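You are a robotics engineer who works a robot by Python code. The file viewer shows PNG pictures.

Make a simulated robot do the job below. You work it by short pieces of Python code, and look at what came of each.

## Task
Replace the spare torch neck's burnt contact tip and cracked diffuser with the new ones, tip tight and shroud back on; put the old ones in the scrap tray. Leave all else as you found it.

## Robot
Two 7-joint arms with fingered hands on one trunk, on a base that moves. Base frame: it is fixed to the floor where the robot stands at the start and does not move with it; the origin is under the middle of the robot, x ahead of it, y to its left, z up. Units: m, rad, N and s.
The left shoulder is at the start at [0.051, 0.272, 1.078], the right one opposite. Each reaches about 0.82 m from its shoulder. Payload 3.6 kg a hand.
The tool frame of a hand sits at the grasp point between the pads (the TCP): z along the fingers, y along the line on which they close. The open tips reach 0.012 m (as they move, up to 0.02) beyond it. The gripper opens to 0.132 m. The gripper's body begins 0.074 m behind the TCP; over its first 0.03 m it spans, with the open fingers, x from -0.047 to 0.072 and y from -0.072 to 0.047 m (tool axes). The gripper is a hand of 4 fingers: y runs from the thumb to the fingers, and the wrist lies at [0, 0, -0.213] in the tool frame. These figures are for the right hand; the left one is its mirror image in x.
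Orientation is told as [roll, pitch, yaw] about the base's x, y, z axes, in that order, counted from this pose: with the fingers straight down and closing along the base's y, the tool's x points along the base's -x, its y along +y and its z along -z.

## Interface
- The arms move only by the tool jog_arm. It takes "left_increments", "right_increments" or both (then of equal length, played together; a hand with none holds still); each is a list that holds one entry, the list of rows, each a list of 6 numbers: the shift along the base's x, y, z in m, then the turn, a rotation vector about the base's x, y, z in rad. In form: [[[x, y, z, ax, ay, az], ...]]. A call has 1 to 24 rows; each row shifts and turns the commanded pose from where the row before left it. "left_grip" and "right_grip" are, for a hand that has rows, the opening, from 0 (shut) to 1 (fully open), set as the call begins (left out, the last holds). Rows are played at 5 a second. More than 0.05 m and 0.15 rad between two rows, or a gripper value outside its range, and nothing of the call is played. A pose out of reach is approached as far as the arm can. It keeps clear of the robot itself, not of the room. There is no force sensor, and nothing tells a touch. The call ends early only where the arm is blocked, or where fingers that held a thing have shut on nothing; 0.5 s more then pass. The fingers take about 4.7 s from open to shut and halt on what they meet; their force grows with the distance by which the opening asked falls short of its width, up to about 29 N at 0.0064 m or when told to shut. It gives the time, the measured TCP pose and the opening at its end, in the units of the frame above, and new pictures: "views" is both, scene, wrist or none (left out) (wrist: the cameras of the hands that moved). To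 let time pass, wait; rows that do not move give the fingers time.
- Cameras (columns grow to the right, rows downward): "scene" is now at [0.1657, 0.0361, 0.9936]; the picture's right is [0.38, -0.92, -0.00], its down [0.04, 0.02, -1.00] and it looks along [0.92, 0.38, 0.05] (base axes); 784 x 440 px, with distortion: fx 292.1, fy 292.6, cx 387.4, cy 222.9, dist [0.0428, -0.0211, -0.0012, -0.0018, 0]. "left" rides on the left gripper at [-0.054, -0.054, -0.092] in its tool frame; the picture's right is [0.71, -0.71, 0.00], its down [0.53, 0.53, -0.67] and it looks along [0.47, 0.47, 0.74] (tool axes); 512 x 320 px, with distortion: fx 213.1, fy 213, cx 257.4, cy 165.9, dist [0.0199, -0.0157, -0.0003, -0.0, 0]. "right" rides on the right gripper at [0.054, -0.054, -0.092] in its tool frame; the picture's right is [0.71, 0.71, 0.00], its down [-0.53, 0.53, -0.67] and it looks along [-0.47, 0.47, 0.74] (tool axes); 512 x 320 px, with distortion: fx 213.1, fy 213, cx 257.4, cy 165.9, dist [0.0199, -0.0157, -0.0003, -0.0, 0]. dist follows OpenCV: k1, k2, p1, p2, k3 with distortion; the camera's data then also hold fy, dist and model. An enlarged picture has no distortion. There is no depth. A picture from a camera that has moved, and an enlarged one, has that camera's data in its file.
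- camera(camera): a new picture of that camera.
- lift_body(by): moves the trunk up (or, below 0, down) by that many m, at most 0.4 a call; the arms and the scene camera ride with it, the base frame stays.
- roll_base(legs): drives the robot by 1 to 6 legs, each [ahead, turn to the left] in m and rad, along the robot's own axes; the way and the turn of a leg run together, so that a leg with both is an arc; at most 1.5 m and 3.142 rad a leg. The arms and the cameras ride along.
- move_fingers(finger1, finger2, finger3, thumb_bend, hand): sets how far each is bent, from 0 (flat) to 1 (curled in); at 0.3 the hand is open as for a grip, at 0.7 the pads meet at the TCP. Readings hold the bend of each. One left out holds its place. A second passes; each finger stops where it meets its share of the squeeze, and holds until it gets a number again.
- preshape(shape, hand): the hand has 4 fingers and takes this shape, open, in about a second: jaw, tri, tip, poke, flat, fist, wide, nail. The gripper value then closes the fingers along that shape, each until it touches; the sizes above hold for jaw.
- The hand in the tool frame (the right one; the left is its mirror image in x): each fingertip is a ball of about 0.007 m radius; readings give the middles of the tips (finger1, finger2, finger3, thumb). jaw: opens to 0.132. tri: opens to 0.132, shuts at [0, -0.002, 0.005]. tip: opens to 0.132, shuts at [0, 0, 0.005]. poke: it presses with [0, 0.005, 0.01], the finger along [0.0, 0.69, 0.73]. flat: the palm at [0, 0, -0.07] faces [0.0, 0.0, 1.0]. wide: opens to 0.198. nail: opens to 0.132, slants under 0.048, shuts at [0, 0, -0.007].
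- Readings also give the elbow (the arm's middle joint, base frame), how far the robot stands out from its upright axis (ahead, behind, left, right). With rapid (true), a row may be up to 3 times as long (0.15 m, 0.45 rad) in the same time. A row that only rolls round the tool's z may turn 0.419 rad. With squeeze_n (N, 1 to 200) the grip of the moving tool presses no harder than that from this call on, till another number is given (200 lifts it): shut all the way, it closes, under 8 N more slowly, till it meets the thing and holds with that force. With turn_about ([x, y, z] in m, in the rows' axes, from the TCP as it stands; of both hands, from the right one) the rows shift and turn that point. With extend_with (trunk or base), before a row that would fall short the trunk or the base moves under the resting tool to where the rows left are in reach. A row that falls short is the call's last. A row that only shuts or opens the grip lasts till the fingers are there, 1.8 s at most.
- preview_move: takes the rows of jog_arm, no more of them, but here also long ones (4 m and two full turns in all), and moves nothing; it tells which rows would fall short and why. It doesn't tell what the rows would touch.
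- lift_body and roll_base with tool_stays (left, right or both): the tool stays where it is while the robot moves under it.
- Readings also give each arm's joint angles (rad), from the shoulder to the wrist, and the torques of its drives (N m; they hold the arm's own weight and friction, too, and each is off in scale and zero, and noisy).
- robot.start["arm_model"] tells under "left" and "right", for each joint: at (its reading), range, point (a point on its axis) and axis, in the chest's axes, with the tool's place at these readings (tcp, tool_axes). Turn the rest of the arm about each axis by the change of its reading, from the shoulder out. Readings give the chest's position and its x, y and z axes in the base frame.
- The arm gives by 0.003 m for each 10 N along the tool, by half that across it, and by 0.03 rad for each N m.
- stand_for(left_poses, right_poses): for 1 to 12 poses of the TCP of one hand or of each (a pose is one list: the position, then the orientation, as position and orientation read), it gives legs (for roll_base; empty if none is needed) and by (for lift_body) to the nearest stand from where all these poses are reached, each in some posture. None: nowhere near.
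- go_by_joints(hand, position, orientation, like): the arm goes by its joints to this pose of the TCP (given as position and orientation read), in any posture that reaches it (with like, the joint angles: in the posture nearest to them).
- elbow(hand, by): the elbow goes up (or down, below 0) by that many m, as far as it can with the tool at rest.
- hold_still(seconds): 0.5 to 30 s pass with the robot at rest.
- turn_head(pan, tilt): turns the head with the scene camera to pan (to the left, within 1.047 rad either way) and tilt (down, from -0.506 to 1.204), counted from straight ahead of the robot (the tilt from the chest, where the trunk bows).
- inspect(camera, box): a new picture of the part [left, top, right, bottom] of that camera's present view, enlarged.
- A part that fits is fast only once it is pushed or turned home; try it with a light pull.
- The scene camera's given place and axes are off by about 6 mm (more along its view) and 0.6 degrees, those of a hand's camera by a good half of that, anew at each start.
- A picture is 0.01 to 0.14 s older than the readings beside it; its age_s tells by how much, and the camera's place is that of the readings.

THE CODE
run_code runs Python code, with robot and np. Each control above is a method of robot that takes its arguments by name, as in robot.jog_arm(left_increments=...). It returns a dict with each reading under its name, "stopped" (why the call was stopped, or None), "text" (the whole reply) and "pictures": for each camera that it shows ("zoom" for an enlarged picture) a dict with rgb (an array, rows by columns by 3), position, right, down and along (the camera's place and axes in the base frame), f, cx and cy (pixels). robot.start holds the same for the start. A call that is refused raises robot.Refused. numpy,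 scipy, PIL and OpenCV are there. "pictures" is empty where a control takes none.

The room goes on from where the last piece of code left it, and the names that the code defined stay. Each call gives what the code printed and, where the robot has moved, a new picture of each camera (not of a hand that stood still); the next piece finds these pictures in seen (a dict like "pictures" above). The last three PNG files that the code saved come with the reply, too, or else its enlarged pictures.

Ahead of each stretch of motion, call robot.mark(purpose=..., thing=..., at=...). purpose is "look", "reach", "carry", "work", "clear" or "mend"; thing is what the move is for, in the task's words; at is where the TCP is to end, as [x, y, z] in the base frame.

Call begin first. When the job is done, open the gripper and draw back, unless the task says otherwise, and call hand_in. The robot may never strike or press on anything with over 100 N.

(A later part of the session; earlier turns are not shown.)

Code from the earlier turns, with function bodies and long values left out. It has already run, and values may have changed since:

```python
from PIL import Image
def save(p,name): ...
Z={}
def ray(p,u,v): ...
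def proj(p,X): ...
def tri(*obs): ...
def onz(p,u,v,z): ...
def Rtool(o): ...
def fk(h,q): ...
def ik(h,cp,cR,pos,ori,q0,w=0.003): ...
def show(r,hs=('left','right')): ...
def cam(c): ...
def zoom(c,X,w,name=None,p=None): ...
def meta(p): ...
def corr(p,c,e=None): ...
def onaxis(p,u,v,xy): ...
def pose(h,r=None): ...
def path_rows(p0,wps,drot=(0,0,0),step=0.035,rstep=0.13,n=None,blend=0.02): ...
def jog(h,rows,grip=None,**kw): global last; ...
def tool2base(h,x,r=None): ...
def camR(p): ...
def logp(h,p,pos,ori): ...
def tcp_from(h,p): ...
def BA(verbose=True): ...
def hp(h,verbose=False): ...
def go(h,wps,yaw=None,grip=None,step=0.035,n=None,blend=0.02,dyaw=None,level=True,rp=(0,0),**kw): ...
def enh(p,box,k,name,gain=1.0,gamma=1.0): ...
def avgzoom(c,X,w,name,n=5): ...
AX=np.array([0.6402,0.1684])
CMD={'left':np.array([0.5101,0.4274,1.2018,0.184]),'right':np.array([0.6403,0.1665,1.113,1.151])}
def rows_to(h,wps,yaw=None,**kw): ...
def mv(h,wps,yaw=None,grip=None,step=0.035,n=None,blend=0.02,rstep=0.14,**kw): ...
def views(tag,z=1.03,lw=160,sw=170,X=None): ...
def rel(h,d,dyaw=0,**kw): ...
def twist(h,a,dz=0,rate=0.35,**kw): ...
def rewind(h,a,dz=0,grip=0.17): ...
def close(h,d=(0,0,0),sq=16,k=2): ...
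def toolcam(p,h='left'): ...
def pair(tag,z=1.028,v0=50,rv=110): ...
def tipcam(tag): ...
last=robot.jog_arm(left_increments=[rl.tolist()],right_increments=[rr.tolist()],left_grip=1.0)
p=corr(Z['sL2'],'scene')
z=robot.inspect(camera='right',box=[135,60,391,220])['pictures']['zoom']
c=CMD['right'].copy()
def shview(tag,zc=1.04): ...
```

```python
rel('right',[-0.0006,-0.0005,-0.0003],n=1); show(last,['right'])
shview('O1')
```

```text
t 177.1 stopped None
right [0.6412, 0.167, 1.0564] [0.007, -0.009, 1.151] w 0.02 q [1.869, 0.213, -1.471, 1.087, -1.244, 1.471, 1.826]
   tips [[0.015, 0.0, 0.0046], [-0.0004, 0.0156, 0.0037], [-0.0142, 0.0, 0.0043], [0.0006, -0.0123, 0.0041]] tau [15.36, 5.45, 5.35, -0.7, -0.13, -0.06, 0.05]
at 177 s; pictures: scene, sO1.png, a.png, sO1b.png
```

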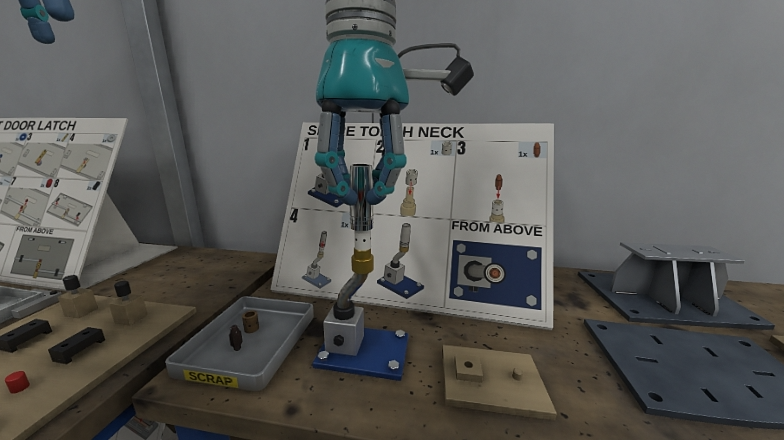

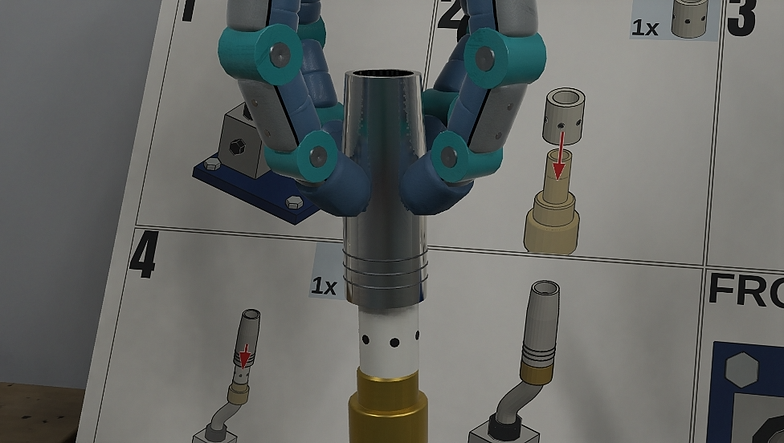

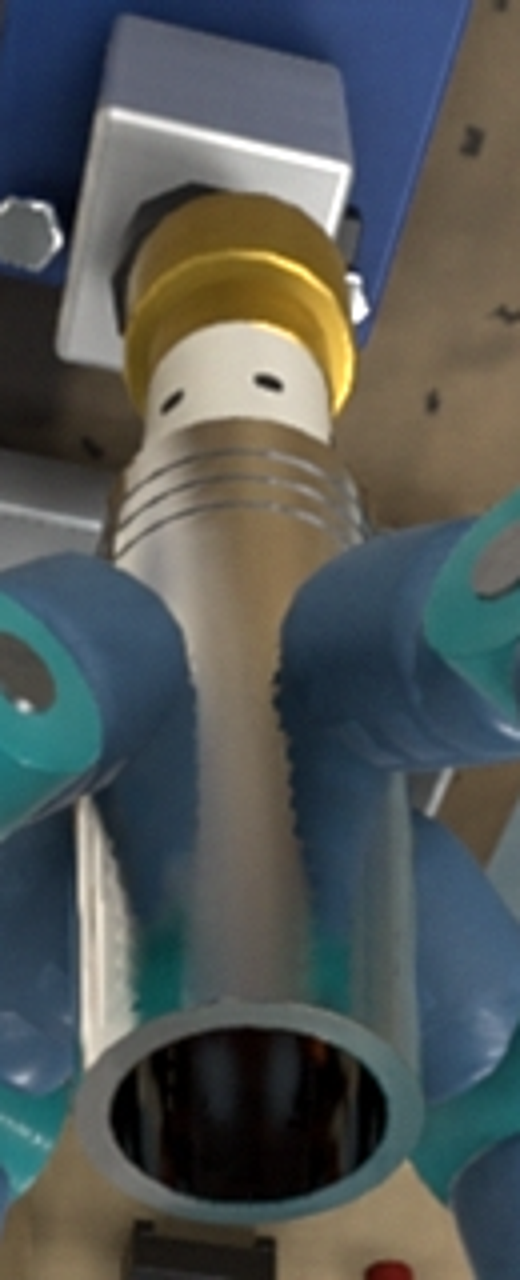

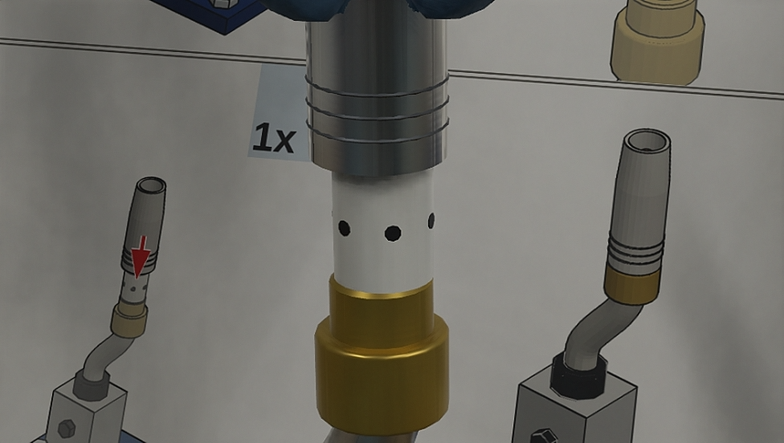

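```python
robot.mark(purpose='work',thing='shroud',at=[0.641,0.168,1.024])
rel('right',[0,0,-0.005],n=4); show(last,['right'])
if last['right_joint torques'][0]>13.5:
    rel('right',[0,0,-0.015],step=0.005); show(last,['right'])
shview('P1',zc=1.025)
```

```text
t 178.4 stopped None
right [0.6411, 0.1679, 1.0527] [0.007, -0.009, 1.151] w 0.02 q [1.864, 0.208, -1.475, 1.086, -1.248, 1.466, 1.826]
   tips [[0.015, 0.0, 0.0046], [-0.0004, 0.0156, 0.0037], [-0.0142, 0.0, 0.0043], [0.0006, -0.0123, 0.0041]] tau [15.38, 5.75, 5.21, -0.12, -0.12, -0.05, 0.06]
t 179.9 stopped None
right [0.6427, 0.1655, 1.0376] [0.007, -0.009, 1.151] w 0.02 q [1.841, 0.204, -1.491, 1.098, -1.264, 1.44, 1.833]
   tips [[0.015, 0.0, 0.0046], [-0.0004, 0.0156, 0.0037], [-0.0142, 0.0, 0.0043], [0.0006, -0.0123, 0.0041]] tau [15.39, 5.23, 5.5, -0.26, -0.06, 0.0, 0.1]
at 180 s; pictures: scene, right, sP1.png, a.png, sP1b.png
```

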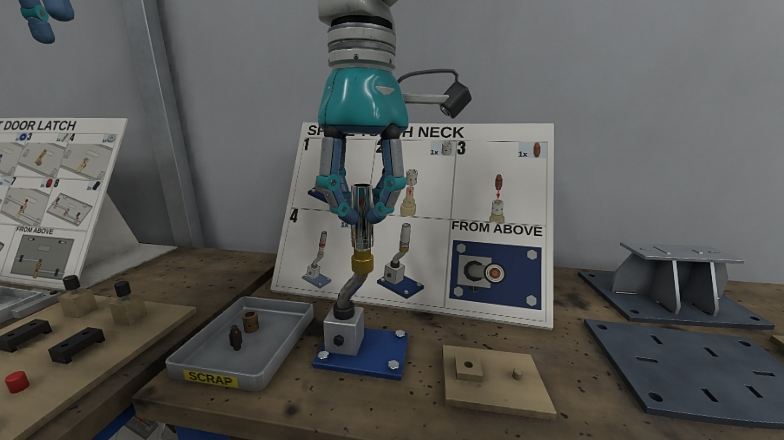

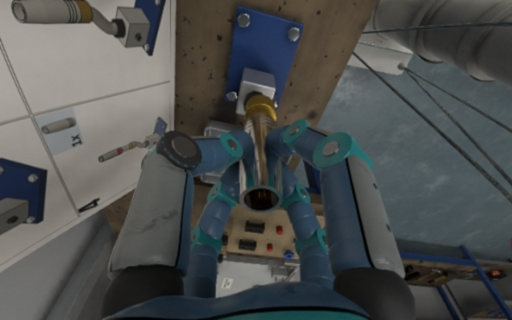

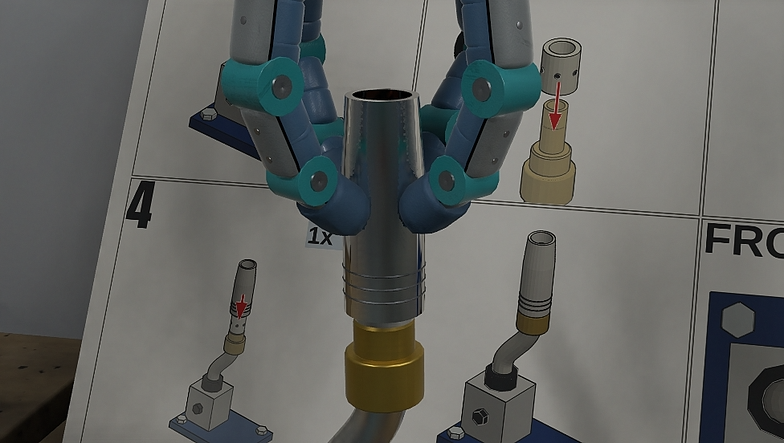

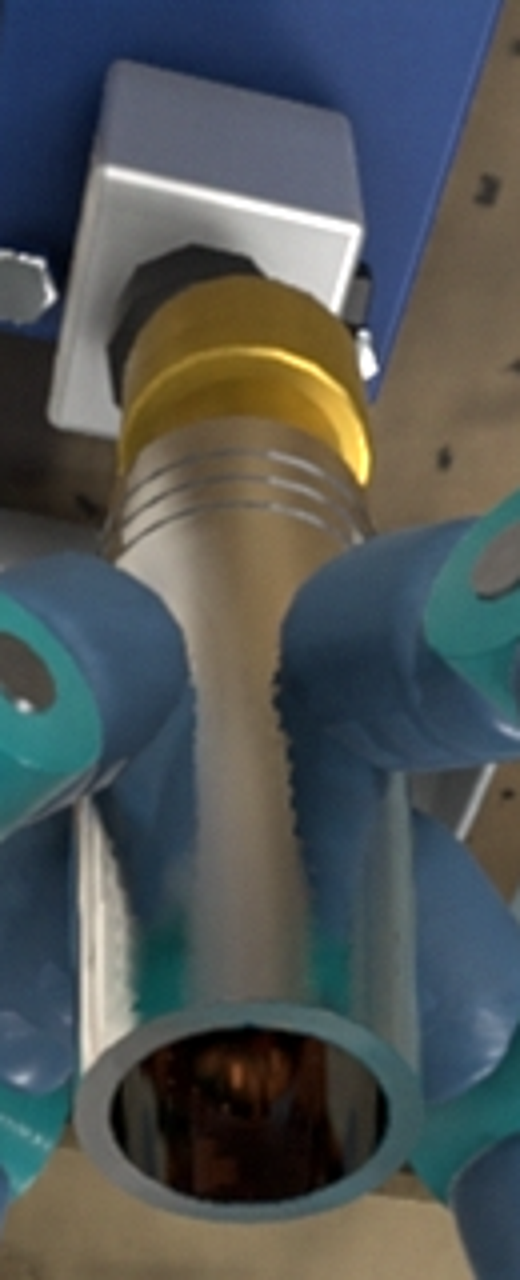

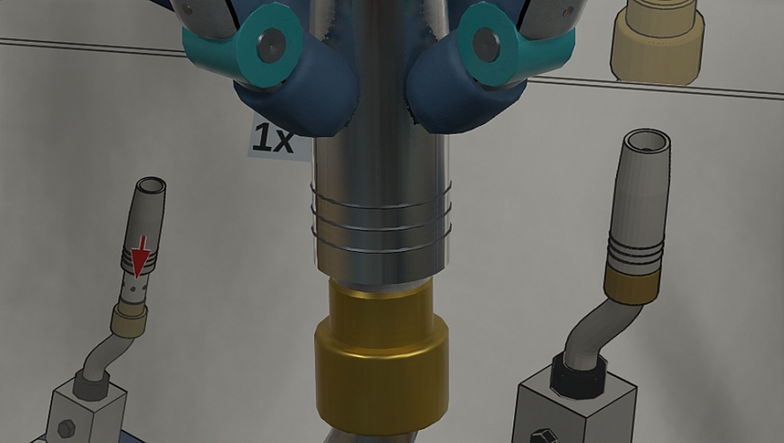

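```python
rows=np.r_[rows_to('right',[CMD['right'][:3]+[-0.0005,-0.0002,-0.001]],n=1),rows_to('right',[CMD['right'][:3]+[0,0,-0.005]],n=3)]
jog('right',rows); show(last,['right'])
if last['right_joint torques'][0]>13.0:
    rel('right',[0,0,-0.008],n=4); show(last,['right'])
print(CMD['right'])
shview('Q1',zc=1.02)
```

```text
t 181.2 stopped None
right [0.6404, 0.1665, 1.0307] [0.007, -0.009, 1.151] w 0.02 q [1.834, 0.201, -1.496, 1.103, -1.269, 1.431, 1.838]
   tips [[0.015, 0.0, 0.0046], [-0.0004, 0.0156, 0.0037], [-0.0142, 0.0, 0.0043], [0.0006, -0.0123, 0.0041]] tau [14.9, 5.5, 5.35, -0.07, -0.12, -0.14, 0.15]
t 182.5 stopped None
right [0.6399, 0.1666, 1.0244] [0.006, -0.009, 1.152] w 0.02 q [1.822, 0.199, -1.503, 1.11, -1.278, 1.417, 1.843]
   tips [[0.015, 0.0, 0.0046], [-0.0004, 0.0156, 0.0037], [-0.0142, 0.0, 0.0043], [0.0006, -0.0123, 0.0041]] tau [13.56, 3.43, 4.62, 0.66, 0.26, 0.17, 0.05]
[0.6385 0.1666 1.0242 1.151 ]
at 182 s; pictures: scene, right, sQ1.png, a.png, sQ1b.png
```

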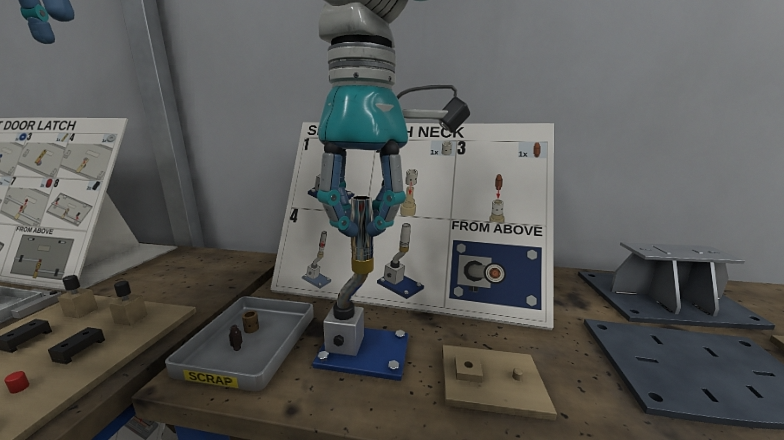

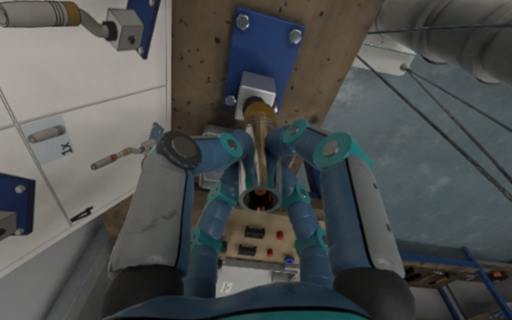

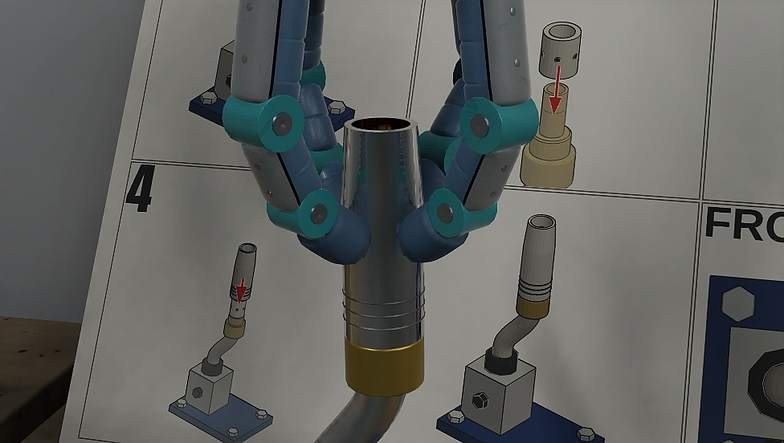

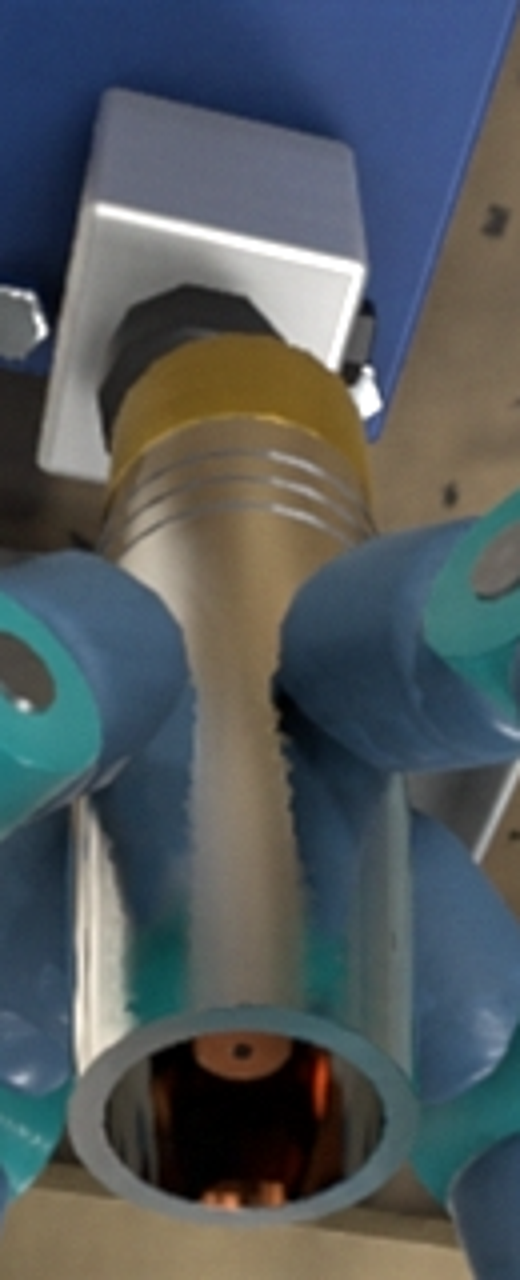

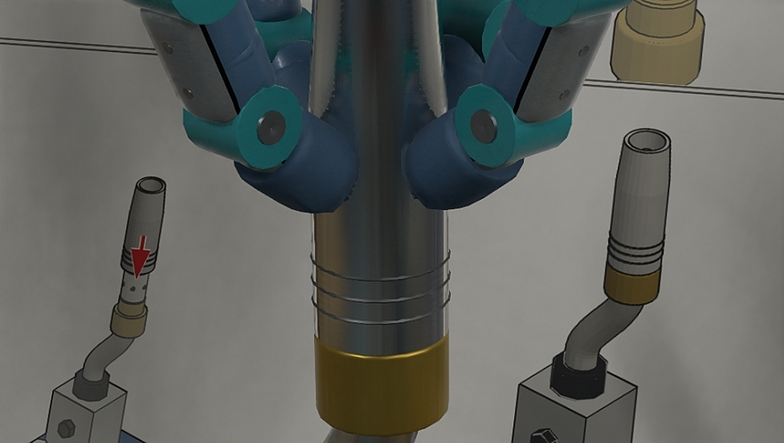

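```python
rel('right',[0,0,-0.005],n=3); show(last,['right'])
zoom('scene',[*AX,1.005],130,'sR1')
rel('right',[0,0,0.0082],n=5); show(last,['right'])
zoom('scene',[*AX,1.005],130,'sR2')
ims=[]
for n in ('sQ1b','sR1','sR2'):
    enh(Z[n],[300,230,470,440],3,'t.png',gain=1.8); ims.append(np.array(Image.open('t.png')))
Image.fromarray(np.hstack(ims)).save('t.png')
```

```text
t 183.6 stopped None
right [0.6399, 0.1665, 1.0239] [0.005, -0.008, 1.149] w 0.0201 q [1.822, 0.195, -1.504, 1.101, -1.276, 1.421, 1.84]
   tips [[0.015, 0.0, 0.0046], [-0.0004, 0.0156, 0.0037], [-0.0142, 0.0, 0.0043], [0.0006, -0.0123, 0.0041]] tau [10.79, 3.03, 2.1, 1.55, 0.23, 0.5, 0.09]
t 185.1 stopped None
right [0.64, 0.1667, 1.0247] [0.005, 0.0, 1.151] w 0.02 q [1.826, 0.19, -1.504, 1.093, -1.272, 1.429, 1.834]
   tips [[0.015, 0.0, 0.0046], [-0.0004, 0.0156, 0.0037], [-0.0142, 0.0, 0.0043], [0.0006, -0.0123, 0.0041]] tau [16.66, 5.52, 6.15, 0.04, -0.13, 0.07, 0.11]
at 185 s; pictures: scene, sR1.png, sR2.png, t.png
```

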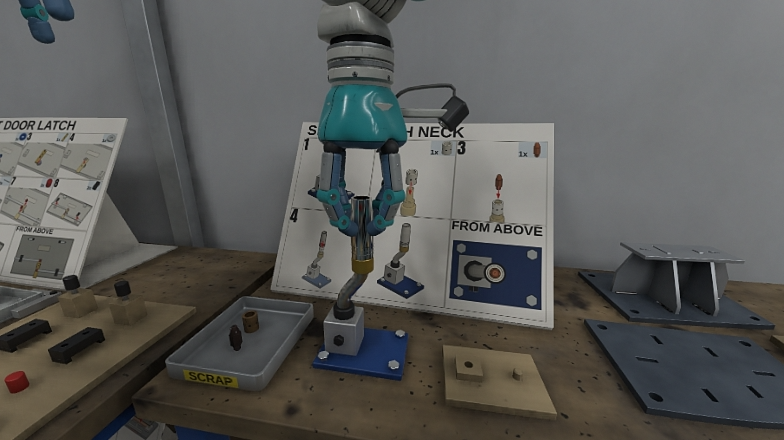

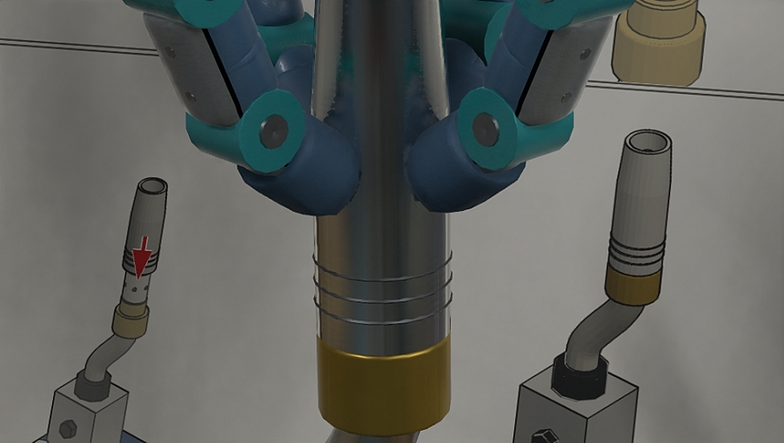

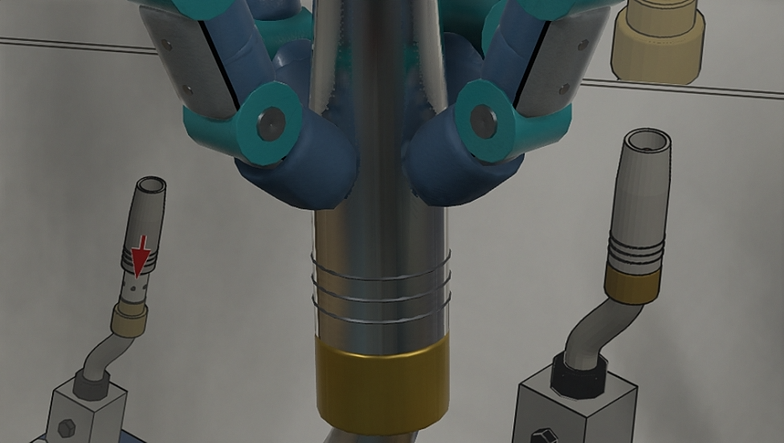

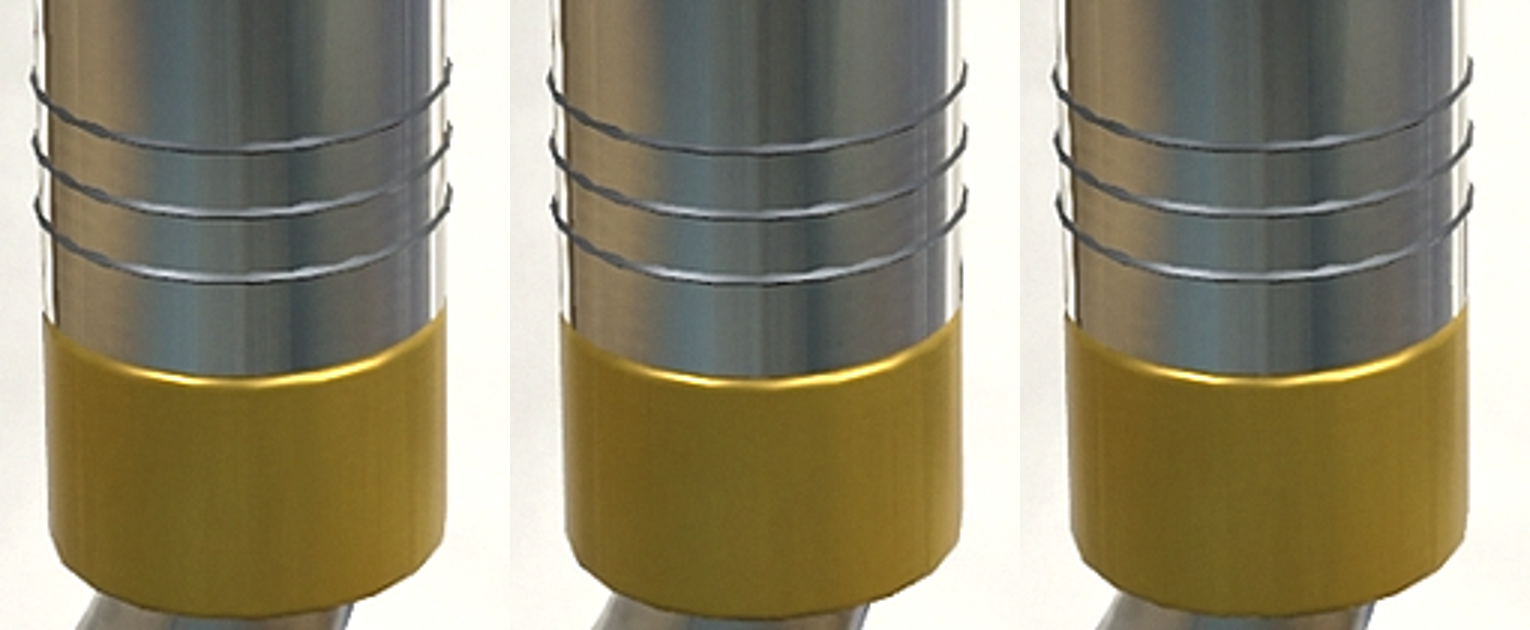

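```python
robot.mark(purpose='clear',thing='shroud',at=[0.60,-0.06,1.2])
jog('right',np.r_[rows_to('right',[CMD['right'][:3]+[0,0,-0.002]],n=1),np.zeros((4,6))],grip=0.4); show(last,['right'])
c=CMD['right'].copy()
assert last['right_grip_width']>0.035
mv('right',[[c[0],c[1],1.13],[0.60,-0.06,1.2]],grip=1.0,blend=0.04,n=12); show(last)
zoom('scene',[0.642,0.170,1.012],170,'sEnd'); zoom('scene',[0.62,0.25,0.87],270,'sEnd2')
ims=[]
for n in ('s1','sEnd'):
    enh(Z[n],[300,40,480,430],2,'t.png',gain=1.5); ims.append(np.array(Image.open('t.png')))
Image.fromarray(np.hstack(ims)).save('t.png')
```

```text
t 186.4 stopped None
right [0.6398, 0.1665, 1.0232] [0.007, 0.0, 1.151] w 0.0529 q [1.822, 0.192, -1.504, 1.098, -1.274, 1.426, 1.838]
   tips [[0.033, 0.0, 0.0053], [0.0, 0.0328, 0.0046], [-0.033, -0.0002, 0.005], [0.0003, -0.0321, 0.0049]] tau [15.04, 4.58, 5.09, 0.09, -0.13, -0.03, 0.06]
t 189.2 stopped None
left [0.5103, 0.4286, 1.1986] [-0.001, 0.001, -1.134] w 0.1312 q [1.679, 1.506, -1.126, 1.892, -1.124, 1.848, -2.053]
   tips [[-0.0732, -0.0005, 0.0055], [-0.0003, 0.0734, 0.0049], [0.0729, 0.0001, 0.0054], [0.0005, -0.0725, 0.0055]] tau [10.57, 1.43, 6.73, -1.7, -0.09, 0.12, 0.09]
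right [0.5976, -0.06, 1.1988] [0.005, -0.002, 1.152] w 0.1319 q [1.957, 0.995, -1.295, 1.847, -1.038, 1.672, 1.913]
   tips [[0.0731, 0.0, 0.0043], [0.0, 0.0729, 0.0046], [-0.0732, -0.0002, 0.005], [-0.0001, -0.0736, 0.0044]] tau [12.73, 1.62, 5.05, -1.36, -0.04, 0.03, 0.08]
at 189 s; pictures: scene, right, sEnd.png, sEnd2.png, t.png
```

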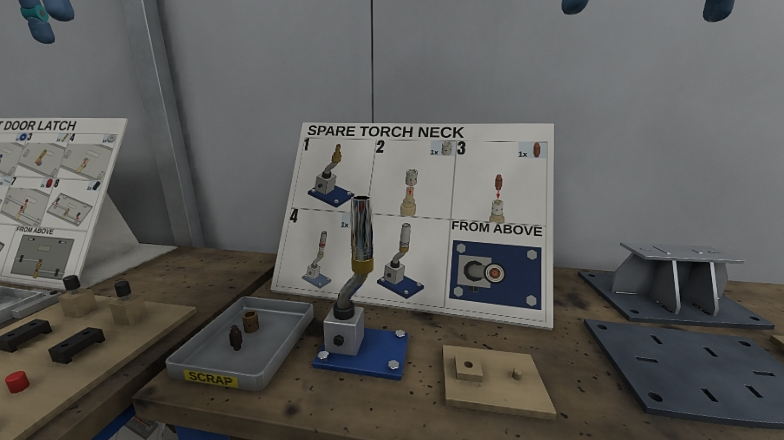

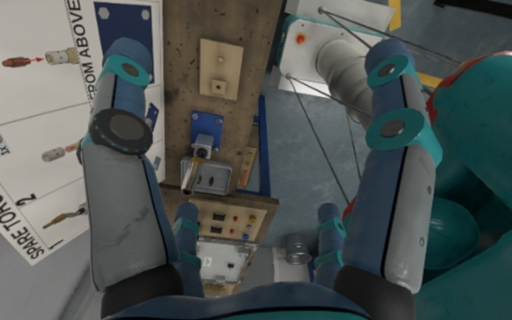

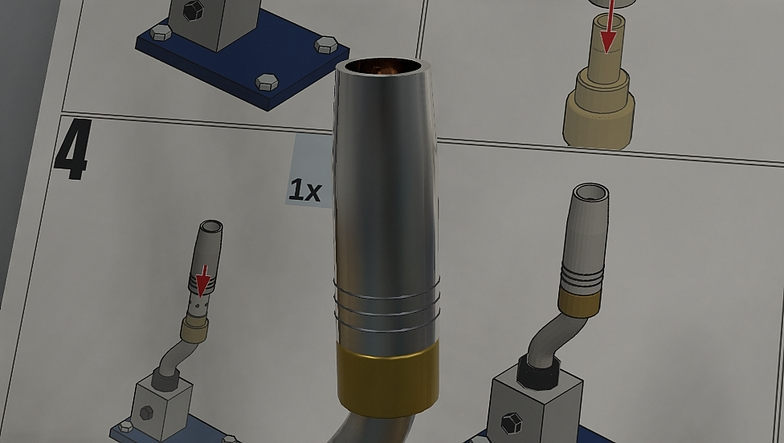

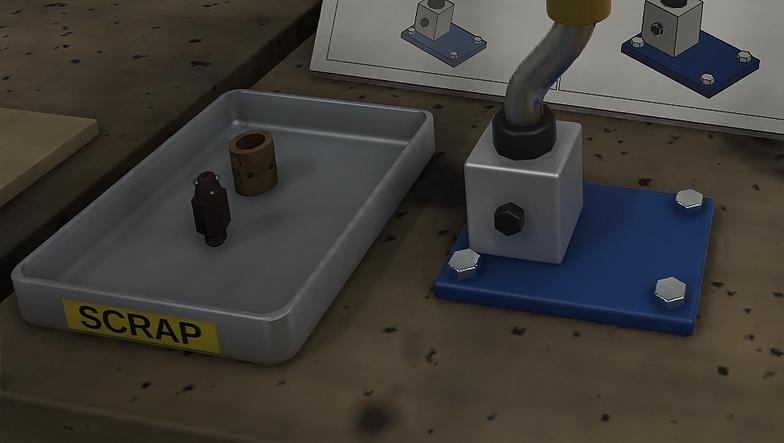

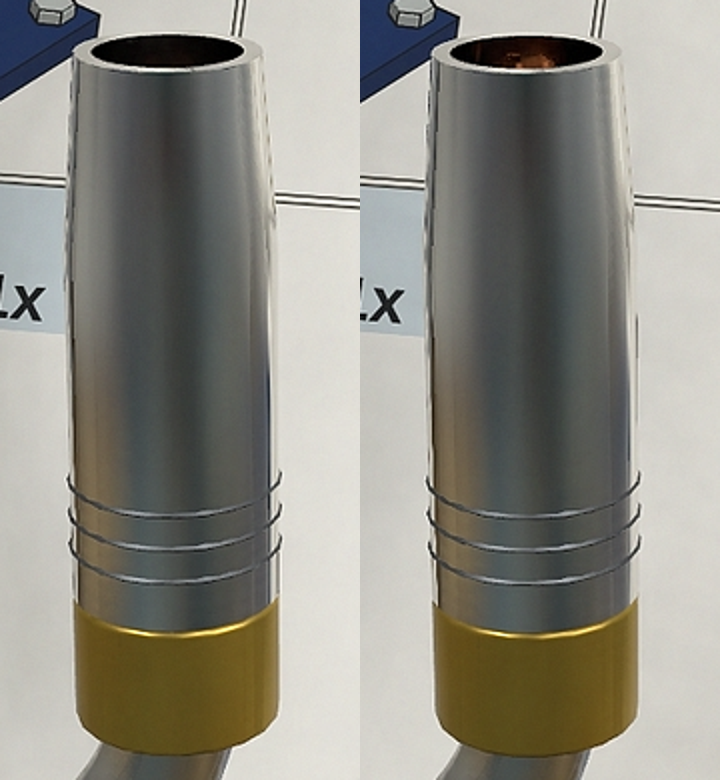

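Request:
hand_in()

```text
Handed in.
```

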